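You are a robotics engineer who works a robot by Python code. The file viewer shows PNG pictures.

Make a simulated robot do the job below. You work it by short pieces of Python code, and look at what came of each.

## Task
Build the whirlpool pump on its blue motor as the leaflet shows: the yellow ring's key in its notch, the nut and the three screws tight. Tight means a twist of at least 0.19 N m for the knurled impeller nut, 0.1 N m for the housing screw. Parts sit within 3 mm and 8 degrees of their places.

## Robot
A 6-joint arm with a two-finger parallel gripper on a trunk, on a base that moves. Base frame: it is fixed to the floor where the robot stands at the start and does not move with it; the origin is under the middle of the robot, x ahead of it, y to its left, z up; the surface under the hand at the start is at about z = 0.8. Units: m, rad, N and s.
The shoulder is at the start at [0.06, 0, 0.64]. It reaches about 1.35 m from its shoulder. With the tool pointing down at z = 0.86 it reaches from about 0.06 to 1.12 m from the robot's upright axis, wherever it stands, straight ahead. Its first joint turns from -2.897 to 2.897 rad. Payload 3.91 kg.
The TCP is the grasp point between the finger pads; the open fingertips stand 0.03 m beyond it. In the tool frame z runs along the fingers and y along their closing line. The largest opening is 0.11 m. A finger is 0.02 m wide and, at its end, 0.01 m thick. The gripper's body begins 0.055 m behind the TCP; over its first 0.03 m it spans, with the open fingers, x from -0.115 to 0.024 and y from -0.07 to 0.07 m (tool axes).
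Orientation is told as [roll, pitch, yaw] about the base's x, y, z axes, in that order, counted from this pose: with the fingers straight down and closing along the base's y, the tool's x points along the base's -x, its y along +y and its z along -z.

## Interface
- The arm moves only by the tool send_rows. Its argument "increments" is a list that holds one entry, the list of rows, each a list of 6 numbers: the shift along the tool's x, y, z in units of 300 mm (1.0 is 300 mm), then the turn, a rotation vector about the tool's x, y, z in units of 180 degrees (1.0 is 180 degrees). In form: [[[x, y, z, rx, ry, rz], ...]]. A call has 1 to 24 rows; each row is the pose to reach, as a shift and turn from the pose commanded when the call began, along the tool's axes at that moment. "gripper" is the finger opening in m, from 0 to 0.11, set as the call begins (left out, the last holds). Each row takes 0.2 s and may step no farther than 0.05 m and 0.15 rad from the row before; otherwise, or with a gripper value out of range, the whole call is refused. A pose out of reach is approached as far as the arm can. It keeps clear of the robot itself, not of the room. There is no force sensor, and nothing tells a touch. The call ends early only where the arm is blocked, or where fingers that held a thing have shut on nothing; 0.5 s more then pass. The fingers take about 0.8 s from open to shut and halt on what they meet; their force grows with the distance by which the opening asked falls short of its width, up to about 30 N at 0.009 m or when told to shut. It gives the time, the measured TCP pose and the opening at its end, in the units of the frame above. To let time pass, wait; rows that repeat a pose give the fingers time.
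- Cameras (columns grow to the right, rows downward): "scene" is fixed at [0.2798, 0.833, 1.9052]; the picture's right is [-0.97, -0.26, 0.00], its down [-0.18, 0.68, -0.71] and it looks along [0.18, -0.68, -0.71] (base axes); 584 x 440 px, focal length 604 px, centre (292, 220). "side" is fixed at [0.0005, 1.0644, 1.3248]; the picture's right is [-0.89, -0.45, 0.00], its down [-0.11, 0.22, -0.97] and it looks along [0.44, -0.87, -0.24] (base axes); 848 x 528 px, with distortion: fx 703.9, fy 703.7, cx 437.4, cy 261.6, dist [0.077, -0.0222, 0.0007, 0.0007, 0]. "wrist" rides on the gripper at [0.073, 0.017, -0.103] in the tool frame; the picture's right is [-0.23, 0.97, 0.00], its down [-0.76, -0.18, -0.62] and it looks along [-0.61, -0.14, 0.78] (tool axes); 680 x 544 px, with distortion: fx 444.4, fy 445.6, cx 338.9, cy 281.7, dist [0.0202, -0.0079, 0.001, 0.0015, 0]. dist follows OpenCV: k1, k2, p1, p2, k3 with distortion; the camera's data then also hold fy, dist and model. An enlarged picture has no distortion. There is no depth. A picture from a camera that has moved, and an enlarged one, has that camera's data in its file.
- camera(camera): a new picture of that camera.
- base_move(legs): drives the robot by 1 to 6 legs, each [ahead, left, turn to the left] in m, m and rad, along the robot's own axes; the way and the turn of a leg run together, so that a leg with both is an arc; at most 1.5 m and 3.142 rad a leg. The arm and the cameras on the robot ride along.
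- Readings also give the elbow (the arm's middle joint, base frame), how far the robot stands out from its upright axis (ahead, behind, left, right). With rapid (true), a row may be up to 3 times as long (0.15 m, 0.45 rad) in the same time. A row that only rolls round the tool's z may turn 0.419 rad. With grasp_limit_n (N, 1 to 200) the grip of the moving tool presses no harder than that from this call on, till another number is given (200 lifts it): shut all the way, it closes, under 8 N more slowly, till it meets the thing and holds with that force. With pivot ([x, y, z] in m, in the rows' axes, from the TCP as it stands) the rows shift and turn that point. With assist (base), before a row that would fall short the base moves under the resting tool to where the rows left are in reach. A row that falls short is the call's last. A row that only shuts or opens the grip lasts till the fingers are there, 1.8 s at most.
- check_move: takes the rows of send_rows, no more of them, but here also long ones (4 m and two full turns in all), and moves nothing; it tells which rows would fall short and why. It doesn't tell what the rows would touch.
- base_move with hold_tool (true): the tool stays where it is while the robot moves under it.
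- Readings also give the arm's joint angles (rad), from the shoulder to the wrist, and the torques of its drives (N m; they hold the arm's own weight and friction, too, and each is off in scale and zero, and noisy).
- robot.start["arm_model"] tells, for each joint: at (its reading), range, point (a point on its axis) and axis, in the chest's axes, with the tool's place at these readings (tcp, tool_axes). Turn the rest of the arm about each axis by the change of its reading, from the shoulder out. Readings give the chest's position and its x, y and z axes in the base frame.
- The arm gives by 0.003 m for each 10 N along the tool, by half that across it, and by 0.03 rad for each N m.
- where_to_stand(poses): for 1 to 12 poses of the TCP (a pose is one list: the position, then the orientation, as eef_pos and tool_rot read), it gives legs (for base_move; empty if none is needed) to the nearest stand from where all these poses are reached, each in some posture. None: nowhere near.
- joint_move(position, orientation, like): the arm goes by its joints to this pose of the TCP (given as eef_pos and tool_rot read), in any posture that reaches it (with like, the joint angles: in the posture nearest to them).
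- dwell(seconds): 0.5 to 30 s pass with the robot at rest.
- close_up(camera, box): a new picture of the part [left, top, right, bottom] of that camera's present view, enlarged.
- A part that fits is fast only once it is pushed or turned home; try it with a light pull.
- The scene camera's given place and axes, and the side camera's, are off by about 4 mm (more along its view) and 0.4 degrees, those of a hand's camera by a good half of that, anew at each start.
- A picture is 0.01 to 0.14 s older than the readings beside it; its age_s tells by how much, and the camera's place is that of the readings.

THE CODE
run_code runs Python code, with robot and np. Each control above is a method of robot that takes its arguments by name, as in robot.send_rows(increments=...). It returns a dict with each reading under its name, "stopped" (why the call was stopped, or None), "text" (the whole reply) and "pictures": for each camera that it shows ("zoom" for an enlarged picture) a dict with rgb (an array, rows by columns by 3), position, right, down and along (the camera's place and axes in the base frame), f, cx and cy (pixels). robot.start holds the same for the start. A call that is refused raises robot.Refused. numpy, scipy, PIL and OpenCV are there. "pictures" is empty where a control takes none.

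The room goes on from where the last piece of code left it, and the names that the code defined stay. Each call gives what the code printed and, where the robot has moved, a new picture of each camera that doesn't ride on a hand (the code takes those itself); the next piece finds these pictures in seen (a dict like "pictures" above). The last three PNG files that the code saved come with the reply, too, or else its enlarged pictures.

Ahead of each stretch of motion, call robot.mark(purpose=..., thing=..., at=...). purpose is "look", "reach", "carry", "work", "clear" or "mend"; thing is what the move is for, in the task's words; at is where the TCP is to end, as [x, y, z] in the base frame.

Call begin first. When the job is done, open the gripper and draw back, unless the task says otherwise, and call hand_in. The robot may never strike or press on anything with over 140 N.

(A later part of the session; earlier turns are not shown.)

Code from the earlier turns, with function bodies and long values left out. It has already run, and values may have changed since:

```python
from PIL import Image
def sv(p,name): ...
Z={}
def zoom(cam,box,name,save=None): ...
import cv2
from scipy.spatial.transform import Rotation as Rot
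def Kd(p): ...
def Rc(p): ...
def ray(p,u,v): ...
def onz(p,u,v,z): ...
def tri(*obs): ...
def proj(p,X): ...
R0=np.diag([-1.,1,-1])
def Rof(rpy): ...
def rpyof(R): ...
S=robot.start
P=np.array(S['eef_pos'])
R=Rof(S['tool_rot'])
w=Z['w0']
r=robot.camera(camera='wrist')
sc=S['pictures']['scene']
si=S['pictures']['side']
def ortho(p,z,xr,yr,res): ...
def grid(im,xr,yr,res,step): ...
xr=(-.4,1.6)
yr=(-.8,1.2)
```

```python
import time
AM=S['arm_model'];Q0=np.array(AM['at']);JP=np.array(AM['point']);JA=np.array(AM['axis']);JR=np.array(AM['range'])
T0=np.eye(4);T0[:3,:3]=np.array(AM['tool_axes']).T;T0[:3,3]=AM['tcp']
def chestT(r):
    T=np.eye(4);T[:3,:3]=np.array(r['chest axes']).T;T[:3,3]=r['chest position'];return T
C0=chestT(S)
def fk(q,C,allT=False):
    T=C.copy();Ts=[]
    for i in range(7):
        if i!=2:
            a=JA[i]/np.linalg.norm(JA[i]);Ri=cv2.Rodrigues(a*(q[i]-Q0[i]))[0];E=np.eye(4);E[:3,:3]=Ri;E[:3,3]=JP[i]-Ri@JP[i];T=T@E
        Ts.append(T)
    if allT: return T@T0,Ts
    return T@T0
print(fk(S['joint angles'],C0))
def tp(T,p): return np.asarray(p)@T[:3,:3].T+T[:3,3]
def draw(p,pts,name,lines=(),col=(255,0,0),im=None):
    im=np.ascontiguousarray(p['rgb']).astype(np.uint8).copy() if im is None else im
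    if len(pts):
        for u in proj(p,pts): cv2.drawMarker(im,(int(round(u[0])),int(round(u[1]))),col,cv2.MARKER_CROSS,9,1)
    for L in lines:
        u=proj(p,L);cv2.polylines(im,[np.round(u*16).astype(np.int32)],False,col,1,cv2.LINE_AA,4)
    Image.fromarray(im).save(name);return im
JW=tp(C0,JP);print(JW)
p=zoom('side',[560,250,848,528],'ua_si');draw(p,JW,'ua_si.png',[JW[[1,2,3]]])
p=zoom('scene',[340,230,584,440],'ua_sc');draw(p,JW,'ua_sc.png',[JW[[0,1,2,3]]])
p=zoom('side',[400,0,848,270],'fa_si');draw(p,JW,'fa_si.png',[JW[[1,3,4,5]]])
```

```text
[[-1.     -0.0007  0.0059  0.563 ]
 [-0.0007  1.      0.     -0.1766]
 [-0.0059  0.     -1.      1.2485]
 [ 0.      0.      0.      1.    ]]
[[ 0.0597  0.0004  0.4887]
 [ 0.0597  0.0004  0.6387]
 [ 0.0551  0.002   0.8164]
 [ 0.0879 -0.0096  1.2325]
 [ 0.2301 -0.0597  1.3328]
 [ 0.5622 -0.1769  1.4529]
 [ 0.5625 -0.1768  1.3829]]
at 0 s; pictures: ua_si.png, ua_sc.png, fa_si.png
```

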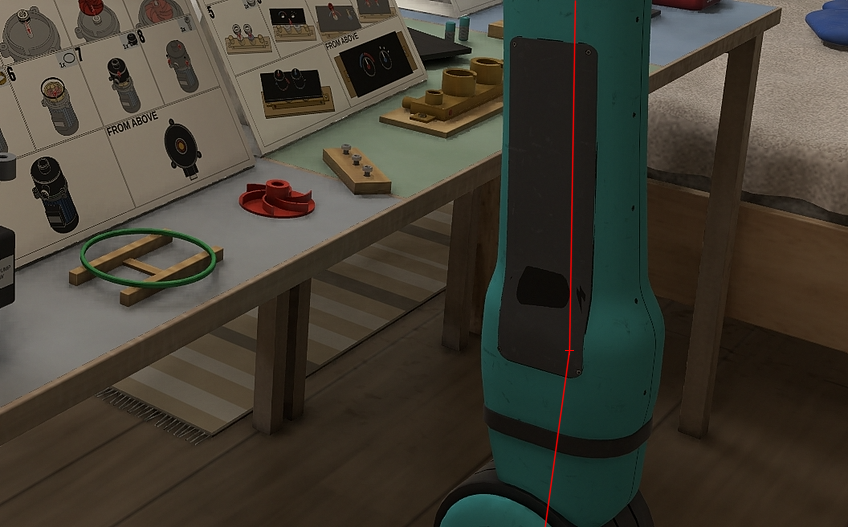

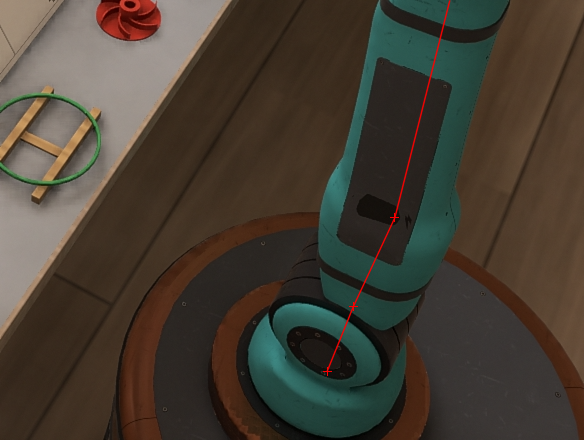

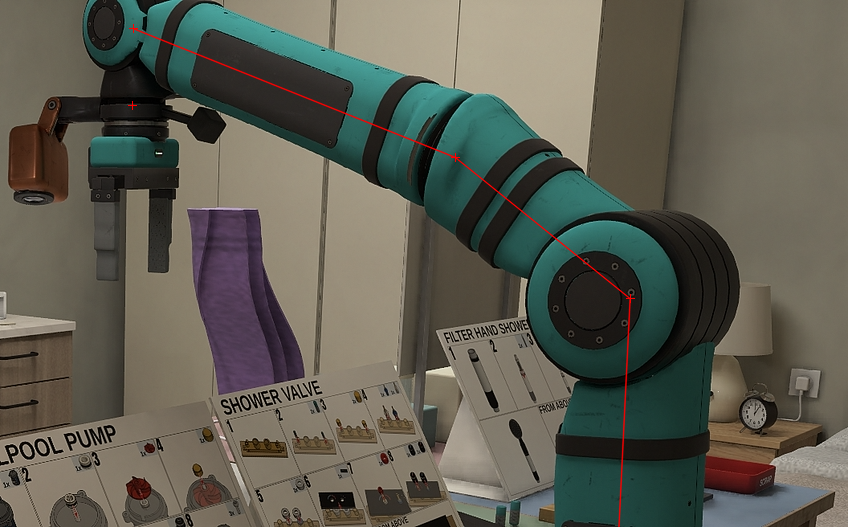

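```python
from scipy.optimize import least_squares
NV=np.array([.958,-.286,0]);NV/=np.linalg.norm(NV);TV=np.array([-NV[1],NV[0],0]);UP=np.array([0,0,1.]);TA=np.arctan2(NV[1],NV[0])
def nt(n,t,z=0): return n*NV+t*TV+z*UP
def tont(p): p=np.asarray(p);return np.array([p[:2]@NV[:2],p[:2]@TV[:2]])
def Rz(a): return Rot.from_rotvec([0,0,a]).as_matrix()
def Ryaw(deg): return Rz(np.radians(deg))@R0
def chest_at(x,y,h):
    T=np.eye(4);T[:3,:3]=Rz(h);T[:3,3]=[x,y,0];return T@C0
IDX=[0,1,3,4,5,6]
def ik(p,R,C,q=None):
    if q is None:
        l=C[:3,:3].T@(p-C[:3,3]);a=np.arctan2(l[1],l[0]);Rl=C[:3,:3].T@R;yw=np.arctan2(-Rl[0,1],Rl[1,1])
        q=np.array([-a,.3,0,1.5,0,1.3,(a-yw+np.pi)%(2*np.pi)-np.pi])
    q=np.array(q,float)
    for it in range(60):
        T,Ts=fk(q,C,True)
        e=np.r_[p-T[:3,3],Rot.from_matrix(R@T[:3,:3].T).as_rotvec()]
        if np.abs(e).max()<2e-5:break
        J=np.zeros((6,6))
        for k,i in enumerate(IDX):
            a=Ts[i][:3,:3]@JA[i];J[:3,k]=np.cross(a,T[:3,3]-tp(Ts[i],JP[i]));J[3:,k]=a
        dq=np.linalg.solve(J.T@J+1e-5*np.eye(6),J.T@e);q[IDX]+=dq*min(1,.3/np.abs(dq).max())
    return q,np.abs(e).max()
def quad(a,b,c,s=.01):
    a,b,c=map(np.array,(a,b,c));u=np.linspace(0,1,int(np.linalg.norm(b-a)/s)+2);v=np.linspace(0,1,int(np.linalg.norm(c-a)/s)+2)
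    return (a+u[:,None,None]*(b-a)+v[None,:,None]*(c-a)).reshape(-1,3)
def circ(c,r,n=72,R=np.eye(3)):
    a=np.linspace(0,2*np.pi,n+1);return np.array(c)+np.stack([r*np.cos(a),r*np.sin(a),0*a],1)@R.T
def cyl(c,r,z0,z1): return np.concatenate([circ([c[0],c[1],z],r,36) for z in np.linspace(z0,z1,int((z1-z0)/.01)+2)]+[circ([c[0],c[1],z1],rr,24) for rr in np.arange(0,r,.012)])
OB={'table':np.r_[quad(nt(.33,.53,.8),nt(.87,.53,.8),nt(.33,.53,.77)),quad(nt(.33,.53,.8),nt(.33,-.6,.8),nt(.33,.53,.77))],
 'leaflet':np.r_[quad(nt(.485,.238,.8),nt(.485,-.19,.8),nt(.638,.238,1.068)),quad(nt(.56,.16,.92),nt(.56,-.11,.92),nt(.68,.16,.8))],
 'leaflet2':quad(nt(.485,-.21,.8),nt(.485,-.64,.8),nt(.638,-.21,1.068)),
 'motor':np.r_[cyl([.54,.2],.082,.8,.96),cyl([.54,.2],.006,.96,1.0)],
 'housing':np.r_[cyl([.8,.172],.065,.8,.865),cyl([.8,.172],.022,.865,.89)]}
def segd(X,a,b):
    d=b-a;s=np.clip((X-a)@d/(d@d+1e-12),0,1);return np.linalg.norm(X-a-s[:,None]*d,axis=1).min()
def boxd(X,lo,hi): return np.linalg.norm(np.maximum(0,np.maximum(np.array(lo)-X,X-np.array(hi))),axis=1).min()
def clear(q,C,top=2):
    T,Ts=fk(q,C,True);out=[]
    caps=[('bulge',1,JP[1],JP[2],.068),('upper',1,JP[2],JP[3],.055),('elbow',1,JP[3]-.05*JA[3],JP[3]+.05*JA[3],.072),('fa1',3,JP[3],JP[4],.056),('fa2',4,JP[4],JP[5],.049),('wr',4,JP[5]-.02*JA[5],JP[5]+.02*JA[5],.05),('fl',5,JP[5],JP[6],.036)]
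    for on,X in OB.items():
        for nm,i,a,b,r in caps: out.append((round(segd(X,tp(Ts[i],a),tp(Ts[i],b))-r,3),nm,on))
        L=(X-T[:3,3])@T[:3,:3]
        for nm,lo,hi in [('body',[-.036,-.07,-.11],[.024,.07,-.055]),('brown',[-.118,-.04,-.15],[-.068,.04,-.04]),('cam',[.03,-.005,-.135],[.103,.04,-.093])]:
            out.append((round(boxd(L,lo,hi),3),nm,on))
    return [(float(a),b,c) for a,b,c in sorted(out)[:top]]
tg={'seal':([.818,-.015,.834],-106),'nut':([.762,0,.834],-106),'ring':([.775,-.113,.845],-106),'imp':([.364,-.221,.84],-150),'oring':([.43,0,.835],-196),'hous':([.8,.172,.895],-106),'drv':([.704,-.36,.833],-90),'mot':([.54,.2,.99],-130),'mothi':([.54,.2,1.14],-130)}
for n,t in [(.70,.835),(.66,.82),(.74,.845)]:
    b=nt(n,t);C=chest_at(b[0],b[1],TA-np.pi/2);print('stand',n,t,b)
    for k,(p,yw) in tg.items():
        q,e=ik(np.array(p),Ryaw(yw),C);print(k,q.round(2),round(e,4),clear(q,C))
```

```text
stand 0.7 0.835 [0.9096 0.5999 0.    ]
seal [-0.16  0.    0.    2.01 -0.    1.13  0.15] 0.0 [(0.07, 'cam', 'housing'), (0.083, 'wr', 'leaflet')]
nut [-0.05 -0.    0.    2.02 -0.    1.13  0.04] 0.0 [(0.028, 'wr', 'leaflet'), (0.043, 'fa2', 'leaflet')]
ring [-0.11  0.16  0.    1.8  -0.    1.18  0.1 ] 0.0 [(0.068, 'wr', 'leaflet'), (0.078, 'fa2', 'leaflet')]
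imp [ 0.32  0.62  0.    1.13 -0.    1.4   0.44] 0.0 [(0.043, 'cam', 'leaflet'), (0.046, 'upper', 'table')]
oring [ 0.42  0.24  0.    1.71 -0.    1.19  1.14] 0.0 [(0.037, 'cam', 'leaflet'), (0.073, 'body', 'motor')]
hous [-0.04 -0.34  0.    2.2  -0.    1.28  0.03] 0.0 [(0.06, 'body', 'housing'), (0.06, 'brown', 'leaflet')]
drv [-0.08  0.61  0.    1.16 -0.    1.38 -0.21] 0.0 [(0.044, 'upper', 'table'), (0.055, 'upper', 'housing')]
mot [ 0.51 -0.17  0.    1.89 -0.    1.42 -0.1 ] 0.0 [(0.045, 'body', 'motor'), (0.069, 'brown', 'motor')]
mothi [ 0.51 -0.15  0.    1.6  -0.    1.69 -0.1 ] 0.0 [(0.186, 'body', 'leaflet'), (0.19, 'brown', 'motor')]
stand 0.66 0.82 [0.867  0.5969 0.    ]
seal [-0.23 -0.01  0.    2.02 -0.    1.13  0.22] 0.0 [(0.07, 'cam', 'housing'), (0.084, 'wr', 'leaflet')]
nut [-0.13 -0.02  0.    2.04 -0.    1.13  0.12] 0.0 [(0.028, 'wr', 'leaflet'), (0.041, 'fa2', 'leaflet')]
ring [-0.18  0.15  0.    1.82 -0.    1.18  0.16] 0.0 [(0.069, 'wr', 'leaflet'), (0.071, 'fa2', 'leaflet')]
imp [ 0.28  0.57  0.    1.21 -0.    1.36  0.48] 0.0 [(0.043, 'cam', 'leaflet'), (0.047, 'upper', 'table')]
oring [ 0.37  0.2   0.    1.77 -0.    1.17  1.19] 0.0 [(0.037, 'cam', 'leaflet'), (0.073, 'body', 'motor')]
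hous [-0.15 -0.36  0.    2.22 -0.    1.29  0.14] 0.0 [(0.06, 'body', 'housing'), (0.06, 'brown', 'leaflet')]
drv [-0.13  0.59  0.    1.19 -0.    1.36 -0.16] 0.0 [(0.039, 'upper', 'table'), (0.044, 'fa1', 'leaflet')]
mot [ 0.45 -0.23  0.    1.94 -0.    1.43 -0.04] 0.0 [(0.045, 'body', 'motor'), (0.069, 'brown', 'motor')]
mothi [ 0.45 -0.21  0.    1.65 -0.    1.7  -0.04] 0.0 [(0.183, 'bulge', 'table'), (0.186, 'body', 'leaflet')]
stand 0.74 0.845 [0.9508 0.598  0.    ]
seal [-0.08  0.01  0.    2.   -0.    1.13  0.07] 0.0 [(0.07, 'cam', 'housing'), (0.083, 'wr', 'leaflet')]
nut [ 0.02  0.01  0.    2.   -0.    1.13 -0.03] 0.0 [(0.028, 'wr', 'leaflet'), (0.045, 'fa2', 'leaflet')]
ring [-0.05  0.18  0.    1.78 -0.    1.18  0.04] 0.0 [(0.068, 'wr', 'leaflet'), (0.085, 'fa2', 'leaflet')]
imp [ 0.35  0.67  0.    1.04 -0.    1.43  0.4 ] 0.0 [(0.038, 'fa1', 'leaflet'), (0.042, 'upper', 'table')]
oring [ 0.46  0.29  0.    1.65 -0.    1.2   1.1 ] 0.0 [(0.037, 'cam', 'leaflet'), (0.073, 'body', 'motor')]
hous [ 0.06 -0.32  0.    2.19 -0.    1.27 -0.07] 0.0 [(0.06, 'body', 'housing'), (0.06, 'brown', 'leaflet')]
drv [-0.04  0.62  0.    1.13 -0.    1.39 -0.25] 0.0 [(0.047, 'upper', 'table'), (0.059, 'upper', 'housing')]
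mot [ 0.57 -0.12  0.    1.85 -0.    1.42 -0.16] 0.0 [(0.045, 'body', 'motor'), (0.069, 'brown', 'motor')]
mothi [ 0.57 -0.11  0.    1.56 -0.    1.69 -0.16] 0.0 [(0.186, 'body', 'leaflet'), (0.19, 'brown', 'motor')]
at 0 s; pictures: none, as the robot has not moved
```

```python
LAST={'r':S}
def pose(r=None):
    r=r or LAST['r'];return np.array(r['eef_pos']),Rof(r['tool_rot'])
def zoom(cam,box,name,save=True):
    r=robot.close_up(camera=cam,box=[int(round(b)) for b in box]);p=r['pictures']['zoom'];p['cam']=cam;p['rd']=LAST['r'];Z[name]=p
    if save: sv(p,name+'.png')
    return p
def shot(cam,name,save=True):
    p=robot.camera(camera=cam)['pictures'][cam];p['cam']=cam;p['rd']=LAST['r'];Z[name]=p
    if save: sv(p,name+'.png')
    return p
for k,p in Z.items():
    p['cam']='scene' if k.endswith('_sc') else ('wrist' if k[0]=='w' else 'side');p['rd']=S
shot('wrist','wS',False);zoom('wrist',[40,0,300,200],'wS1',False);zoom('wrist',[230,0,490,200],'wS2',False);zoom('wrist',[420,0,680,200],'wS3',False)
def show(r):
    print('t',r['clock'],'stop',r['stopped'],'pos',r['eef_pos'],'rot',r['tool_rot'],'grip',r['grip_width'],'\n q',r['joint angles'],'tq',r['joint torques'],'base',r['robot x, y, heading'])
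robot.mark(purpose='reach',thing='shaft seal, from the end of the table',at=[0.818,-0.015,0.834])
b=nt(-.04,.51)
r=robot.base_move(legs=[[float(b[0]),float(b[1]),0]]);LAST['r']=r;print(r['text'])
shot('wrist','wA')
```

```text
clock: 3.1
eef_pos: [0.6742, 0.3203, 1.2468]
tool_rot: [0.002, -0.001, 0.002]
grip_width: 0.1104
joint angles: [0.339, -0.028, 0.0, 1.271, 0.002, 1.897, -0.339]
joint torques: [1.01, -22.45, 0.42, -19.39, 0.3, 0.0, 0.12]
elbow: [0.1935, 0.4856, 1.2331]
robot x, y, heading: [0.1053, 0.4968, 0.001]
stands out: [0.689, 0.305, 0.305, 0.305]
chest position: [0.168, 0.4973, 0.6392]
chest axes: [[1.0, 0.0016, -0.0026], [-0.0016, 1.0, 0.0008], [0.0027, -0.0008, 1.0]]
at 3 s; pictures: scene, side, wA.png
```

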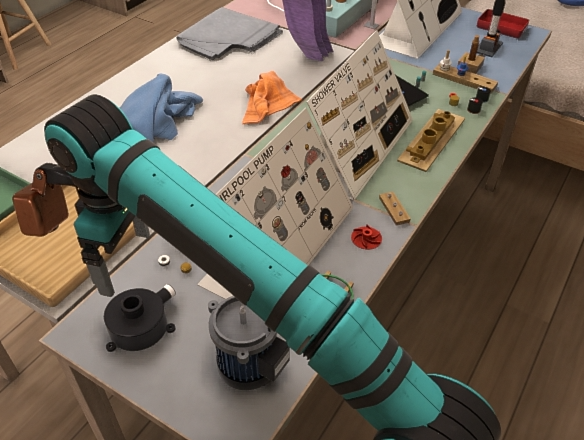

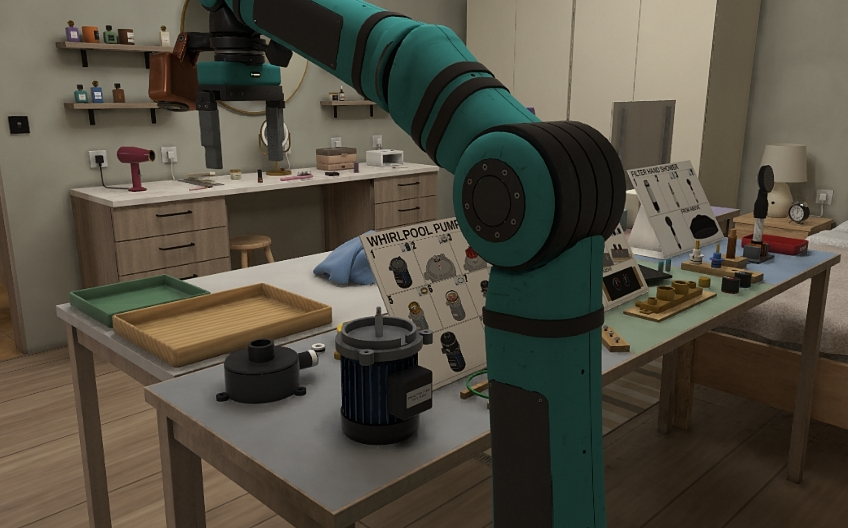

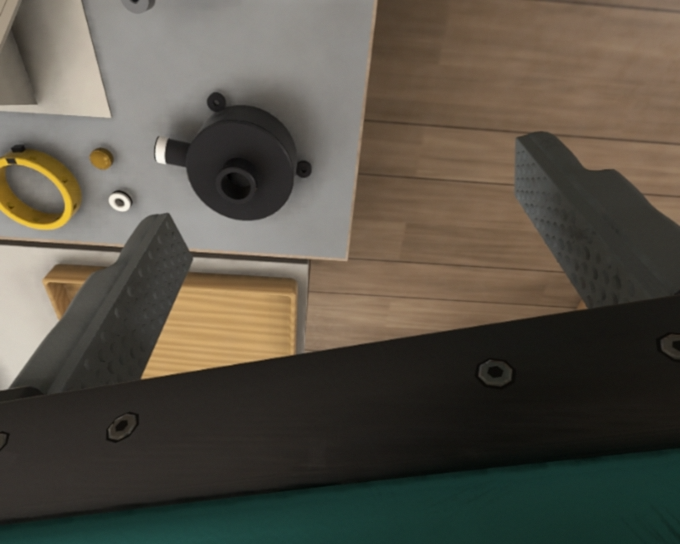

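```python
zoom('wrist',[0,100,180,244],'wA1');zoom('wrist',[145,80,365,270],'wA2');zoom('wrist',[80,0,200,96],'wA3',False)
zoom('side',[170,85,311,180],'gA_si');zoom('scene',[55,225,160,305],'gA_sc',False)
r=robot.base_move(legs=[[0.175,0.587,-1.571]]);LAST['r']=r;show(r);print(tont(r['robot x, y, heading']))
```

```text
t 7.4 stop None pos [0.4115, 0.1973, 1.2454] rot [0.003, -0.001, -1.581] grip 0.1104 
 q [0.339, -0.028, 0.0, 1.271, 0.003, 1.897, -0.339] tq [0.1, -21.87, 0.27, -19.27, 0.11, -0.06, 0.09] base [0.594, 0.7619, -1.576]
[0.3512 0.9   ]
at 7 s; pictures: scene, side, wA1.png, wA2.png, gA_si.png
```

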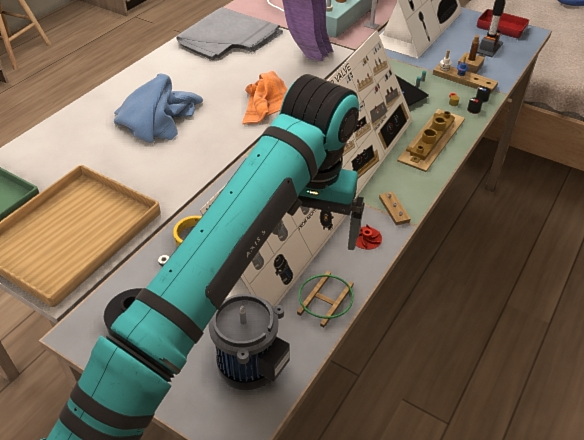

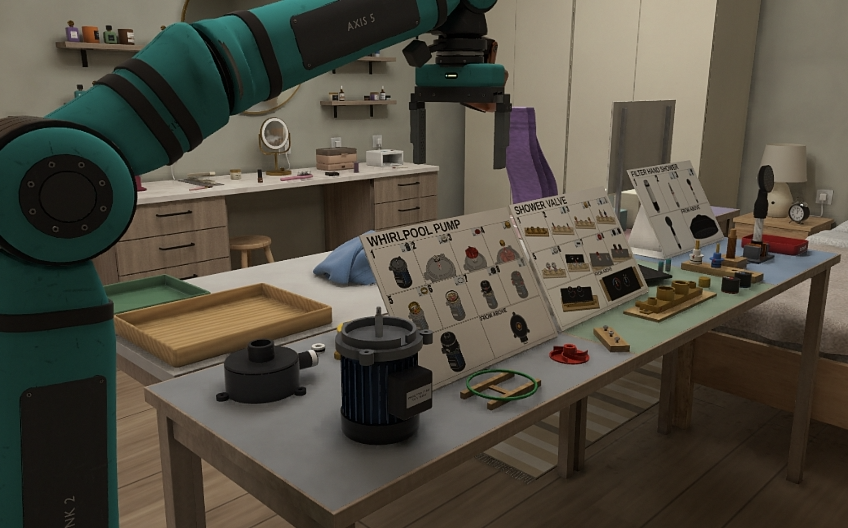

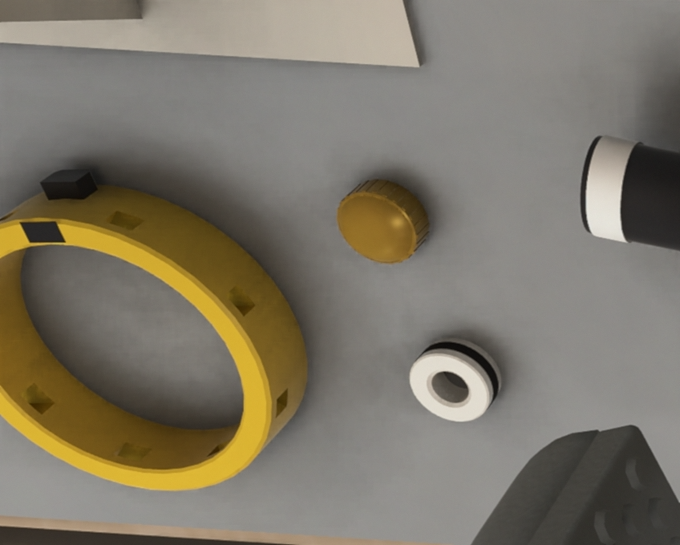

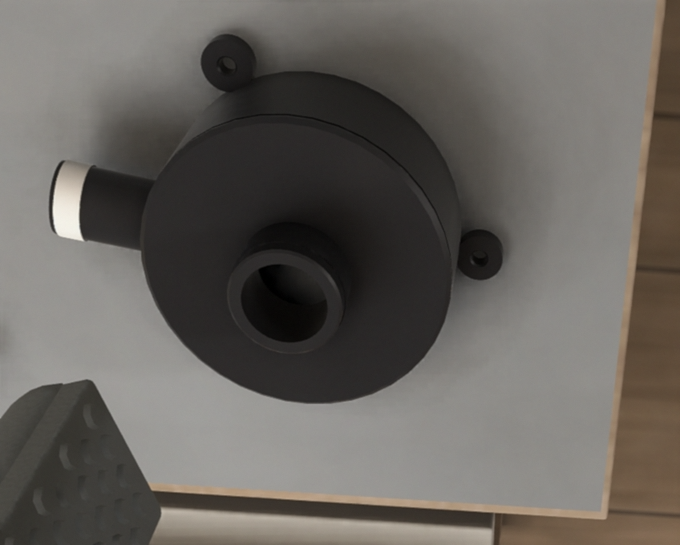

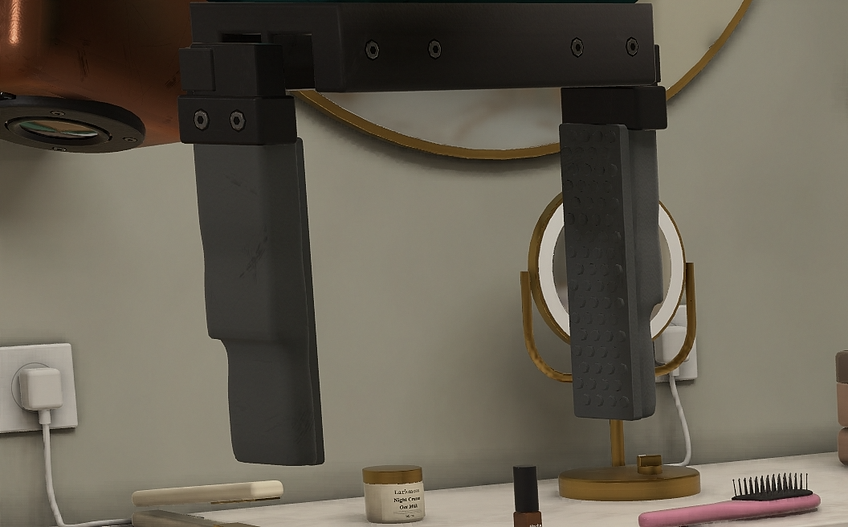

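```python
p=shot('wrist','wB')
def zat(cam,X,half,name,save=True,base=None):
    p=robot.camera(camera=cam)['pictures'][cam] if base is None else base
    H,W=p['rgb'].shape[:2];u,v=proj(p,X)[0];hw=half;hh=half*H/W
    u=np.clip(u,hw,W-hw);v=np.clip(v,hh,H-hh)
    return zoom(cam,[u-hw,v-hh,u+hw,v+hh],name,save)
zat('wrist',[.425,0,.81],85,'wB1');zat('wrist',[.335,-.28,.82],60,'wB2');zat('wrist',[.54,.2,.97],100,'wB3',False);zat('wrist',[.53,-.1,.92],150,'wB4',False)
zoom('side',[390,90,531,178],'gB_si',False);zoom('scene',[290,185,387,258],'gB_sc',False)
def goto_leg(n,t,h=None):
    x,y,hh=LAST['r']['robot x, y, heading'];d=Rz(-hh)@(nt(n,t)-np.array([x,y,0]));return [float(d[0]),float(d[1]),0.]
r=robot.base_move(legs=[goto_leg(.69,.835)]);LAST['r']=r;show(r);print(tont(r['robot x, y, heading']))
```

```text
t 9.7 stop None pos [0.7175, 0.0364, 1.2475] rot [0.003, 0.0, -1.584] grip 0.1104 
 q [0.339, -0.028, 0.0, 1.271, 0.002, 1.897, -0.339] tq [0.58, -21.79, 0.55, -19.21, 0.24, -0.12, 0.09] base [0.905, 0.6016, -1.582]
[0.6951 0.8353]
at 10 s; pictures: scene, side, wB.png, wB1.png, wB2.png
```

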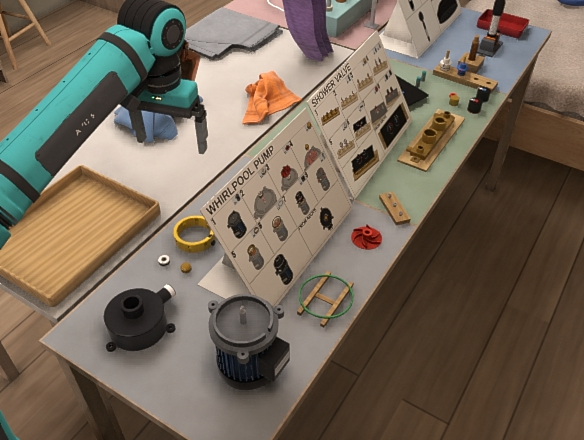

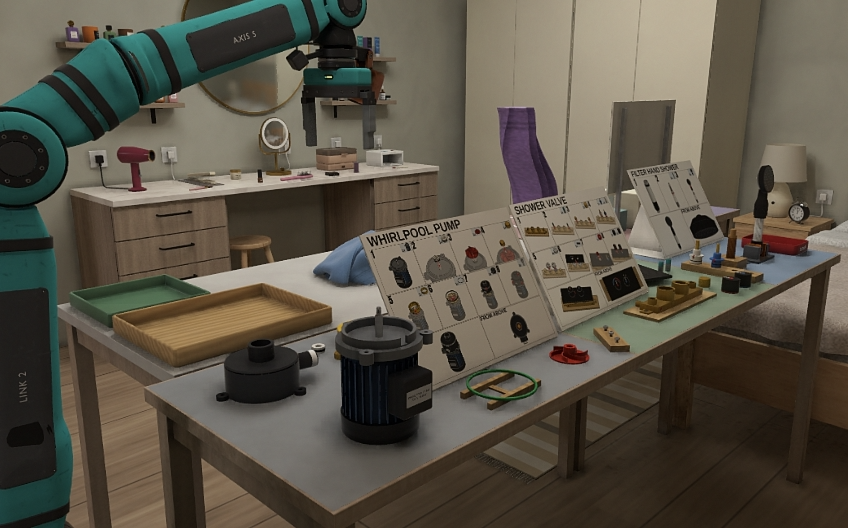

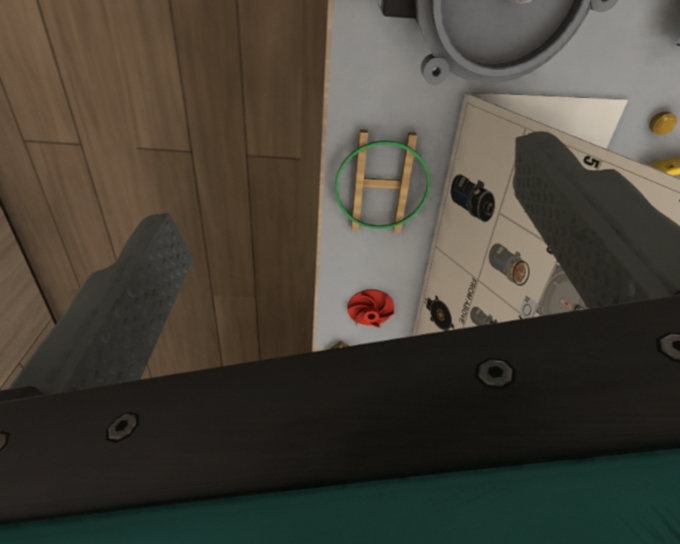

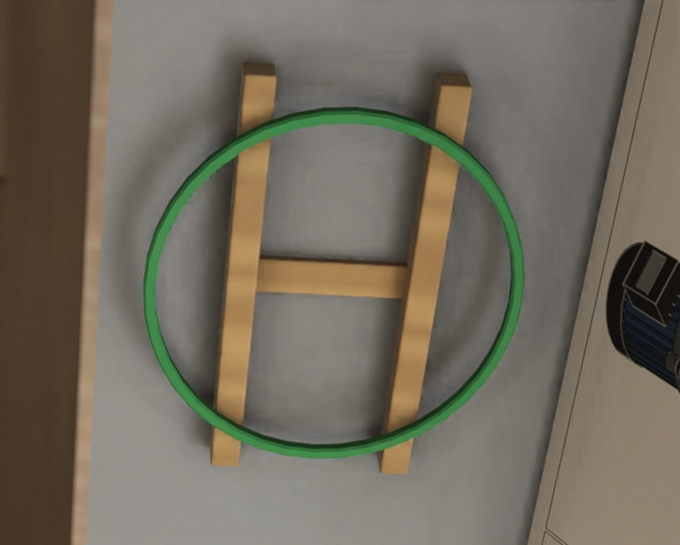

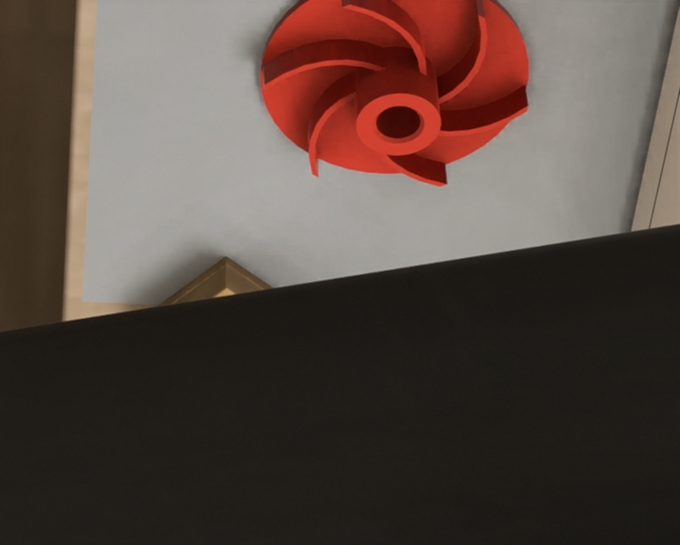

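```python
p=shot('wrist','wC')
zat('wrist',[.78,-.05,.81],110,'wC1');zat('wrist',[.70,-.29,.81],60,'wC2')
zoom('side',[270,75,411,163],'gC_si',False);zoom('scene',[122,90,219,163],'gC_sc',False)
```

```text
at 10 s; pictures: wC.png, wC1.png, wC2.png
```

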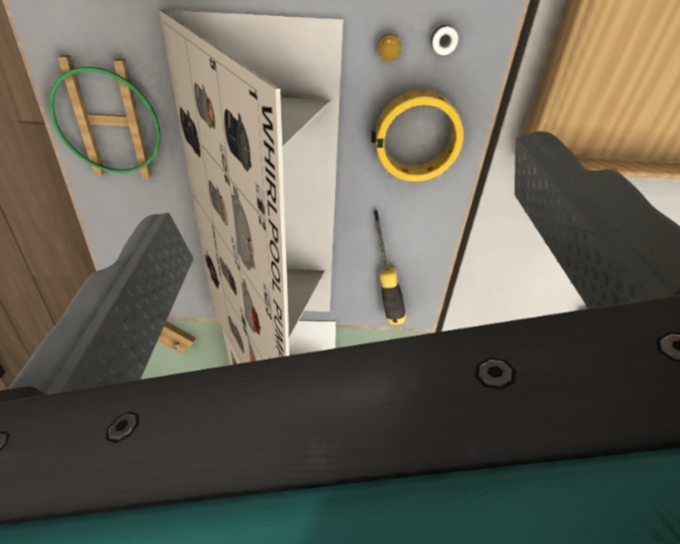

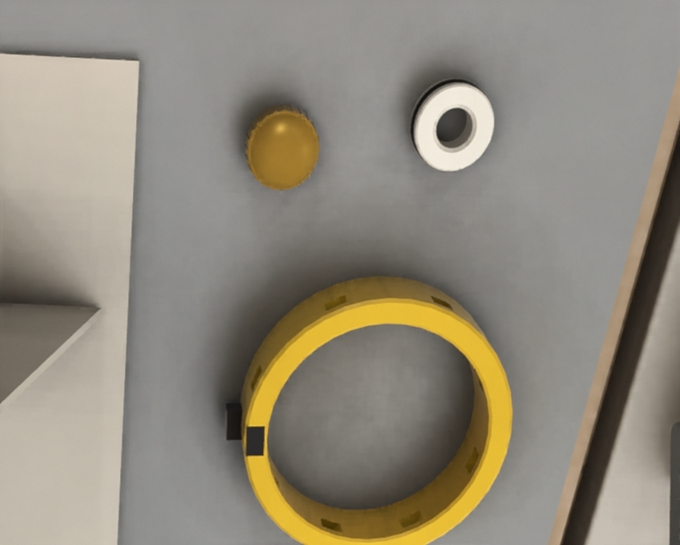

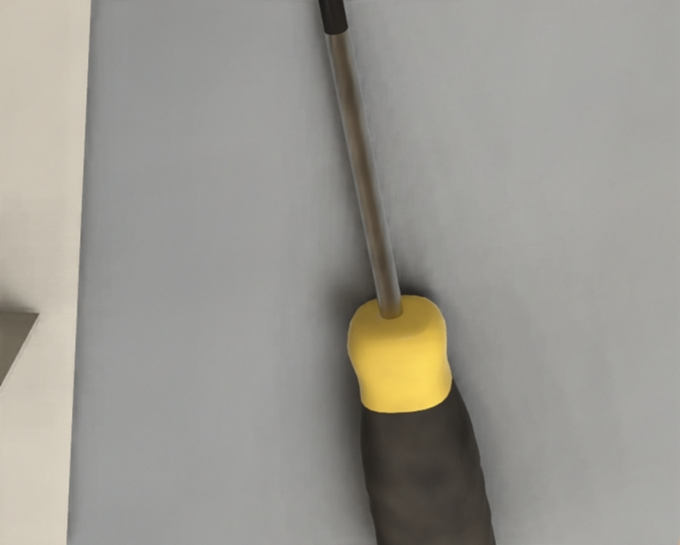

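```python
for k in ['wS','wA','wB','wC']:
    w=Z[k];P,R=pose(w['rd']);print(k,R.T@(w['position']-P),Rot.from_matrix(R.T@Rc(w)).as_rotvec())
def mosaic(names,out,cols=2):
    ims=[np.asarray(Z[n]['rgb'] if isinstance(n,str) else n).astype(np.uint8) for n in names]
    H=max(i.shape[0] for i in ims);W=max(i.shape[1] for i in ims);rows=(len(ims)+cols-1)//cols
    M=np.zeros((rows*H,cols*W,3),np.uint8)
    for k,i in enumerate(ims): M[k//cols*H:k//cols*H+i.shape[0],k%cols*W:k%cols*W+i.shape[1]]=i
    Image.fromarray(M).save(out)
for k in ['gB_si','gC_si','gC_sc']: sv(Z[k],k+'.png')
```

```text
wS [ 0.0723  0.0169 -0.1039] [-0.4768 -0.6031  1.7248]
wA [ 0.0747  0.0165 -0.1023] [-0.4788 -0.6018  1.724 ]
wB [ 0.0709  0.0173 -0.1036] [-0.4758 -0.603   1.7236]
wC [ 0.0722  0.0184 -0.1022] [-0.4782 -0.6043  1.722 ]
at 10 s; pictures: gB_si.png, gC_si.png, gC_sc.png
```

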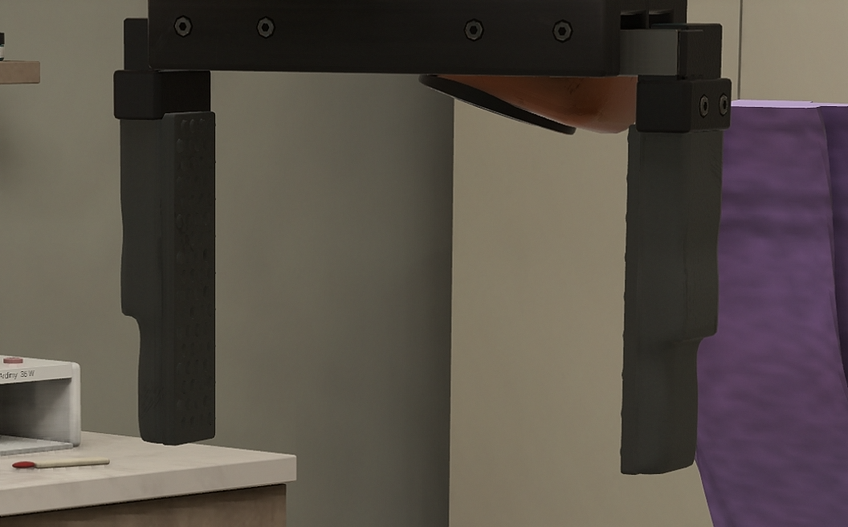

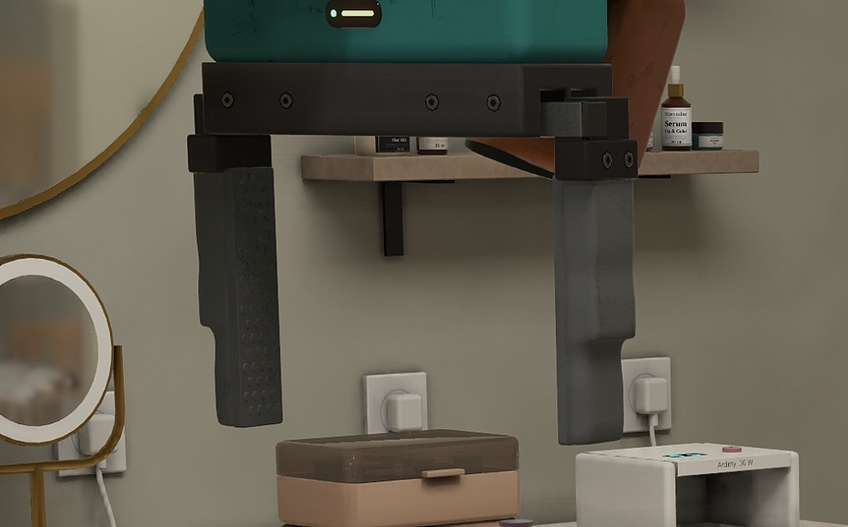

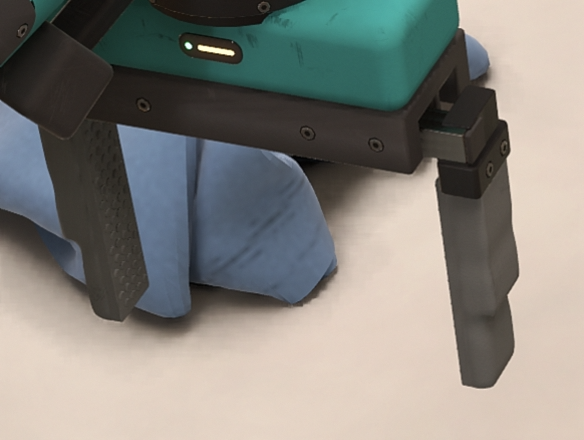

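```python
for k in ['gA_sc','gB_sc','wB3']: sv(Z[k],k+'.png')
```

```text
at 10 s; pictures: gA_sc.png, gB_sc.png, wB3.png
```

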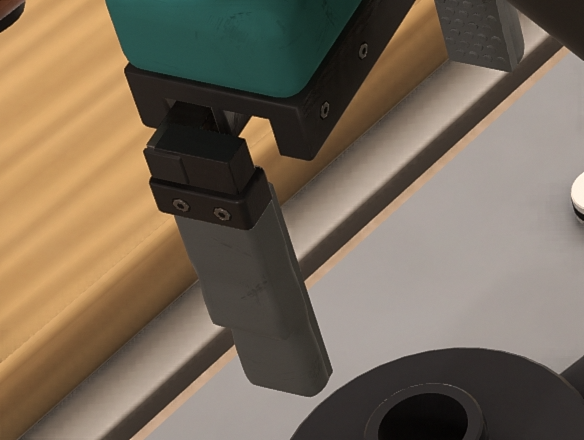

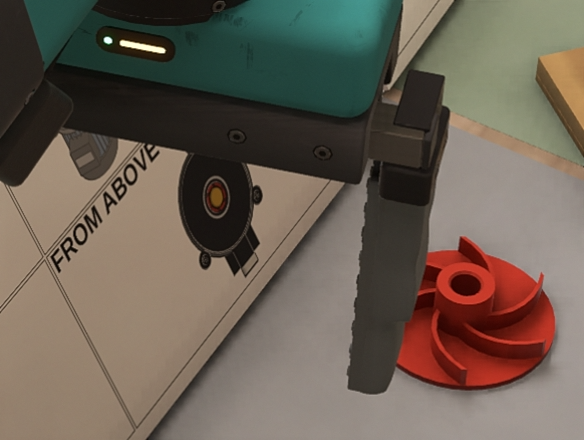

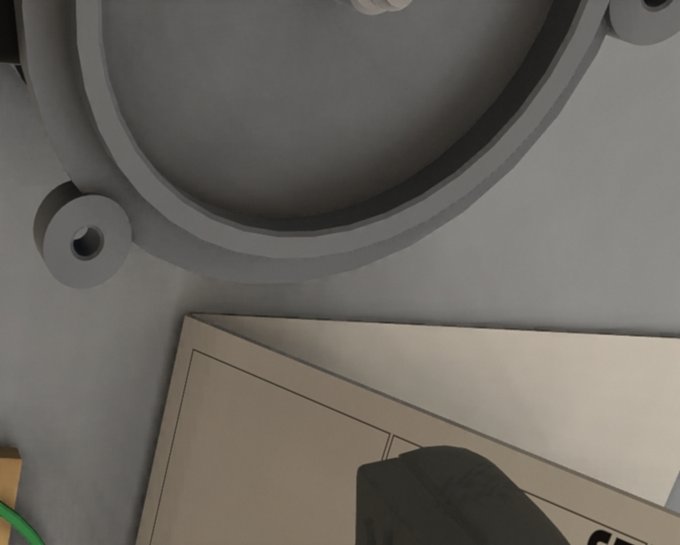

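```python
zoom('wrist',[110,190,230,286],'wfL');zoom('wrist',[475,115,595,211],'wfR');sv(Z['wA3'],'wA3.png')
```

```text
at 10 s; pictures: wfL.png, wfR.png, wA3.png
```

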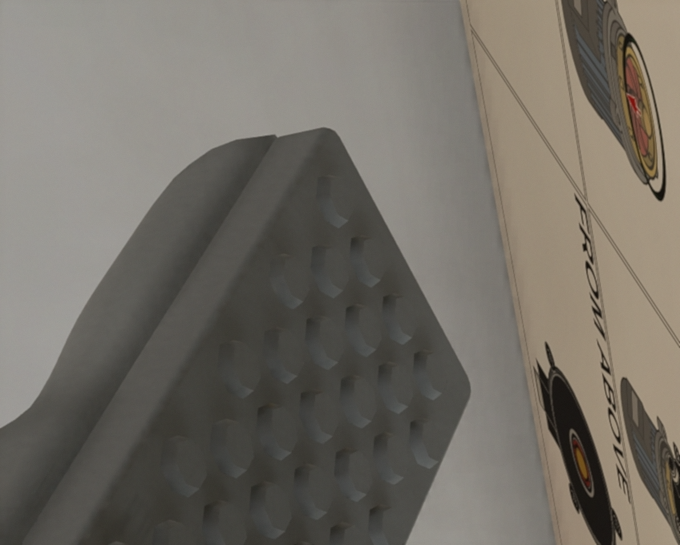

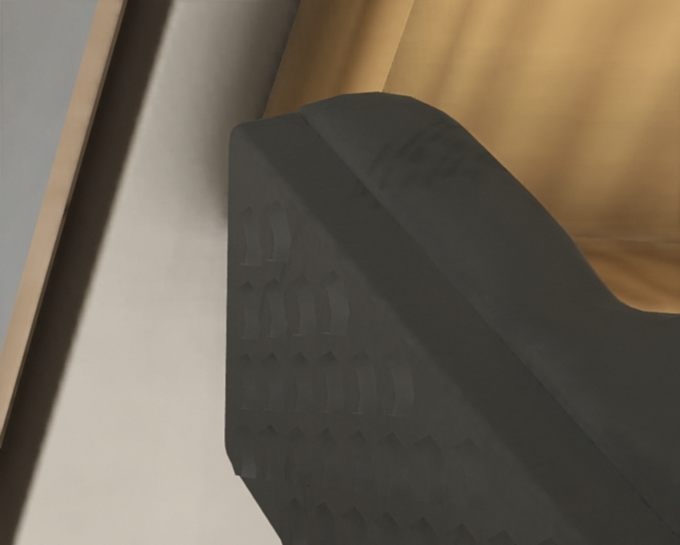

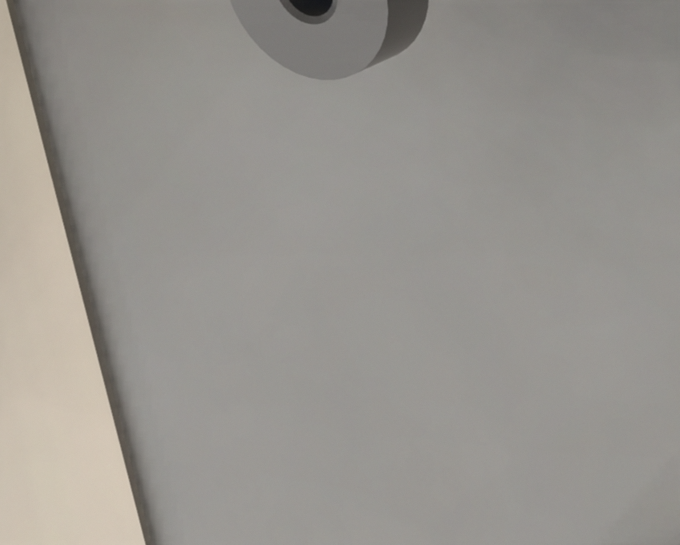

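```python
from scipy.sparse import lil_matrix
OBS=[]  # (picture, point name, u, v, sigma)
def add(pic,sig=1.0,**kw):
    for k,(u,v) in kw.items():
        OBS[:]=[o for o in OBS if not(o[0]==pic and o[1]==k)];OBS.append((pic,k,u,v,sig))
add('gB_si',Hap=(182,27),Hbp=(265.5,28),Hbm=(474,30),Ham=(562,31),Hfmp=(704,105),Hfmm=(724,104.5));add('gB_si',2,Hppp=(175,446),Hppm=(215,438),Hpmp=(620,474))
add('gC_si',Hap=(227,100.5),Hbp=(286,101),Hbm=(432,102),Ham=(493.5,102.5),Hfmp=(608,160.5),Hfmm=(628.5,160),Hl=(333.5,13));add('gC_si',2,Hppp=(243,427),Hppm=(283,423),Hpmp=(560,444))
add('gC_sc',Hbp=(143.5,104.5),Hbm=(307.5,133),Ham=(376,145),Hfmp=(490.5,170),Hfmm=(504.5,147),Hl=(188.5,46));add('gC_sc',2,Hppp=(122,322),Hppm=(149,286),Hpmp=(462,386))
add('gA_si',Hap=(372.5,49),Hbp=(434.5,48.5),Hbm=(577.5,47),Ham=(632,46.5),Hfpm=(201,120),Hfpp=(237,121));add('gA_si',2,Hpmm=(574,417),Hpmp=(633,420),Hppp=(325,464))
add('gA_sc',Hap=(325,109.5),Hbp=(363.5,50),Hfpm=(180.5,205),Hfpp=(222.5,214));add('gA_sc',2,Hpmm=(447,60),Hpmp=(508,72),Hppp=(332,372))
add('gB_sc',Hbm=(236,136),Ham=(322.5,152.5),Hl=(107.5,40.5));add('gB_sc',2,Hpmp=(348,390))
add('g_si',Hap=(446.5,300.5),Hbp=(461,300.5),Hbm=(497,299),Ham=(511,298.5),Hfpm=(376,330),Hfpp=(395,330.5));add('g_si',2,Hpmm=(463,461),Hpmp=(494,463))
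add('g_sc',Hfpm=(290.5,277.5),Hfpp=(310.5,280.5))
add('wfL',4,Hpmp=(330,124),Hpmm=(472,390));add('wfR',4,Hppp=(230,126),Hppm=(225,450));add('wC',1,Hbm=(122,426),Hbp=(495,373))
add('y_sc',seal=(157,298),mark=(410,170));add('h_si',seal=(659,129),htop=(324,112),hl1=(102,415),hl2=(555,386));add('w0',seal=(331,265))
add('wA1',seal=(450,386.5),plate=(420,66),mark=(43,232));add('wC1',seal=(455,127),plate=(138.5,61),mark=(255.5,441))
add('m_sc',lugR=(398,107),lugN=(265.5,271),shaft=(264,98),plate=(100,17));add('m_si2',lugR=(747,223),lugN=(328,363),shaft=(414,48));add('wB3',lugR=(87,242))
add('i_sc',imp=(196.5,274.5),s1=(328,60),s2=(360,111),s3=(394,163));add('i_si',imp=(302,269),s1=(521,148),s2=(554,182),s3=(589,218));add('wB2',imp=(399,124))
add('h_sc',htop=(237,143),hl1=(129,366),hl2=(440.5,269));add('wA2',htop=(284,303),hl1=(479.5,257),hl2=(226,65.5))
add('wB1',1.5,r1=(260,75.5),r2=(225,465.5),r3=(454,86.5),r4=(394.5,473.5));add('o_sc',1.5,r1=(255,376.5),r2=(428.5,129),r3=(117,306.5),r4=(297.5,67));add('o_si',1.5,r1=(306,365.5),r2=(682,181.5),r3=(103.5,284.5),r4=(482,111.5))
add('l_si',1.5,lfTL=(148,84));add('l_sc',1.5,lfTL=(118,232));add('wC',1.5,lfTL=(275.5,91))
HE0=np.array([.073,.017,-.103]);HER0=Rot.from_rotvec([-0.4774,-0.6030,1.7236]).as_matrix()
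def rv(v): return cv2.Rodrigues(np.asarray(v,float))[0]
def lg(R): return Rot.from_matrix(R).as_rotvec()
def ortn(R): U,_,V=np.linalg.svd(R);return U@V
HP0=np.array([.045,.025,.024,-.064, .0055,.018,-.046, .024,.009,-.087, .0003,.0097,.03]);HPS=np.array([.01]*10+[.0003,.0003,.0003])
def handpt(nm,h,w):
    s=lambda c:1 if c=='p' else -1
    k=nm[1]
    if k=='a': return np.array([h[2],s(nm[2])*h[0],h[3]])
    if k=='b': return np.array([h[2],s(nm[2])*h[1],h[3]])
    if k=='f': return np.array([s(nm[3])*h[4],s(nm[2])*(w/2+h[5]),h[6]])
    if k=='l': return h[7:10]
    if k=='p': return np.array([s(nm[3])*h[11],s(nm[2])*(w/2+h[10]),h[12]])
def pj(p,pos,Rm,X):
    c=(np.asarray(X)-pos)@Rm;x=c[...,0]/c[...,2];y=c[...,1]/c[...,2]
    if 'dist' in p:
        d=p['dist'];r2=x*x+y*y;k=1+d[0]*r2+d[1]*r2*r2
        x,y=x*k+2*d[2]*x*y+d[3]*(r2+2*x*x),y*k+d[2]*(r2+2*y*y)+2*d[3]*x*y
    return np.stack([p['f']*x+p['cx'],p.get('fy',p['f'])*y+p['cy']],-1)
CAL={'scene':np.zeros(6),'side':np.zeros(6),'wrist':np.zeros(6),'h':HP0.copy(),'pts':{},'pose':{}}
NOM={c:(np.array(S['pictures'][c]['position']),ortn(Rc(S['pictures'][c]))) for c in('scene','side')}
def key(rd): return rd['clock']
def BA(verbose=True):
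    names=sorted({o[1] for o in OBS if o[1][0]!='H'});names=[n for n in names if len({(Z[o[0]]['cam'],key(Z[o[0]]['rd']) if Z[o[0]]['cam']=='wrist' else 0) for o in OBS if o[1]==n})>1]
    obs=[o for o in OBS if o[1][0]=='H' or o[1] in names]
    rds={key(Z[o[0]]['rd']):Z[o[0]]['rd'] for o in obs if o[1][0]=='H' or Z[o[0]]['cam']=='wrist'};ks=sorted(rds)
    wp={key(p['rd']):p for p in Z.values() if p.get('cam')=='wrist'}
    base={k:pose(rds[k]) for k in ks};wR={k:ortn(Rc(wp[k])) for k in ks if k in wp}
    x0=np.r_[CAL['scene'],CAL['side'],CAL['wrist'],CAL['h'],np.zeros(6*len(ks)),np.concatenate([CAL['pts'].get(n,tri(*[(Z[o[0]],o[2],o[3]) for o in obs if o[1]==n])[0]) for n in names])]
    o1=31;o2=o1+6*len(ks);ni={n:i for i,n in enumerate(names)}
    def f(x):
        po={k:(base[k][0]+x[o1+6*i:o1+6*i+3],rv(x[o1+6*i+3:o1+6*i+6])@base[k][1]) for i,k in enumerate(ks)}
        cams={c:(NOM[c][0]+x[j:j+3],rv(x[j+3:j+6])@NOM[c][1]) for c,j in(('scene',0),('side',6))}
        he=HE0+x[12:15];heR=rv(x[15:18])@HER0;out=[]
        for pic,nm,u,v,sg in obs:
            p=Z[pic];k=key(p['rd'])
            if nm[0]=='H': X=po[k][0]+po[k][1]@handpt(nm,x[18:31],min(.11,p['rd']['grip_width']))
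            else: X=x[o2+3*ni[nm]:o2+3*ni[nm]+3]
            cp,cR=(po[k][0]+po[k][1]@he,po[k][1]@heR) if p['cam']=='wrist' else cams[p['cam']]
            out.append((pj(p,cp,cR,X)-[u,v])/sg)
        out+=[x[0:3]/.005,x[3:6]/.007,x[6:9]/.005,x[9:12]/.007,x[12:15]/.003,x[15:18]/.004,(x[18:31]-HP0)/HPS]
        for i,k in enumerate(ks):
            out+=[x[o1+6*i:o1+6*i+3]/.001,x[o1+6*i+3:o1+6*i+6]/.002]
            if k in wp: out+=[(po[k][0]+po[k][1]@HE0-wp[k]['position'])/.001,cv2.Rodrigues(po[k][1]@HER0@wR[k].T)[0].ravel()/.002]
        return np.concatenate(out)
    s=least_squares(f,x0,loss='soft_l1',f_scale=2,x_scale=.001);x=s.x
    CAL.update(scene=x[:6],side=x[6:12],wrist=x[12:18],h=x[18:31])
    for i,k in enumerate(ks): CAL['pose'][k]=(base[k][0]+x[o1+6*i:o1+6*i+3],rv(x[o1+6*i+3:o1+6*i+6])@base[k][1])
    for n in names: CAL['pts'][n]=x[o2+3*ni[n]:o2+3*ni[n]+3].copy()
    res=f(x)[:2*len(obs)].reshape(-1,2)
    print('rms',np.sqrt((res**2).mean()),[(o[0],o[1],r.round(1).tolist()) for o,r in zip(obs,res) if np.abs(r).max()>2])
    if verbose:
        for c in('scene','side','wrist','h'):print(c,CAL[c])
        for i,k in enumerate(ks):print(k,x[o1+6*i:o1+6*i+6],(CAL['pose'][k][0]+CAL['pose'][k][1]@HE0-wp[k]['position']) if k in wp else '',lg(CAL['pose'][k][1]@HER0@wR[k].T) if k in wp else '')
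        for n in names:print(n,CAL['pts'][n])
BA()
```

```text
rms 0.40489374470853223 []
scene [-0.      0.0021 -0.0006 -0.0027  0.0018 -0.0018]
side [-0.0015  0.0021 -0.0019  0.0004  0.0022  0.0055]
wrist [-0.0036 -0.0006  0.003   0.001  -0.0027 -0.0009]
h [ 0.0459  0.0252  0.0235 -0.0643  0.0056  0.0164 -0.0488  0.025   0.0064
 -0.0884  0.0008  0.0097  0.03  ]
0.0 [-0.0001  0.0001  0.0002  0.0005 -0.0002 -0.0004] [-0.0009  0.0002 -0.0007] [ 0.0005 -0.0007  0.0009]
3.1 [-0.0007 -0.0005 -0.0002 -0.0008 -0.001  -0.0002] [0.0009 0.0002 0.0004] [-0.0024 -0.0007 -0.0004]
7.4 [ 0.0007 -0.0012  0.0009  0.001   0.0004  0.0007] [0.0004 0.0008 0.0003] [-0.0001 -0.0004  0.0008]
9.7 [ 0.0005 -0.0003 -0.0008 -0.      0.0013  0.0005] [-0.0008  0.0005 -0.    ] [ 0.0013  0.0004 -0.0006]
hl1 [0.8352 0.2359 0.8081]
hl2 [0.7315 0.1579 0.8075]
htop [0.8031 0.1701 0.8854]
imp [ 0.3648 -0.2241  0.8229]
lfTL [0.6786 0.0381 1.0642]
lugN [0.521  0.2683 0.9528]
lugR [0.4847 0.1546 0.9527]
mark [ 0.7349 -0.1033  0.8303]
plate [0.7204 0.0271 0.8021]
r1 [0.4128 0.067  0.8112]
r2 [ 0.3726 -0.0664  0.8113]
r3 [0.47   0.0498 0.8116]
r4 [ 0.43   -0.0836  0.8118]
s1 [ 0.3307 -0.3719  0.8239]
s2 [ 0.312  -0.3425  0.8237]
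s3 [ 0.2931 -0.3136  0.8233]
seal [ 0.8221 -0.0167  0.8134]
shaft [0.5427 0.1983 0.997 ]
at 10 s; pictures: none, as the robot has not moved
```

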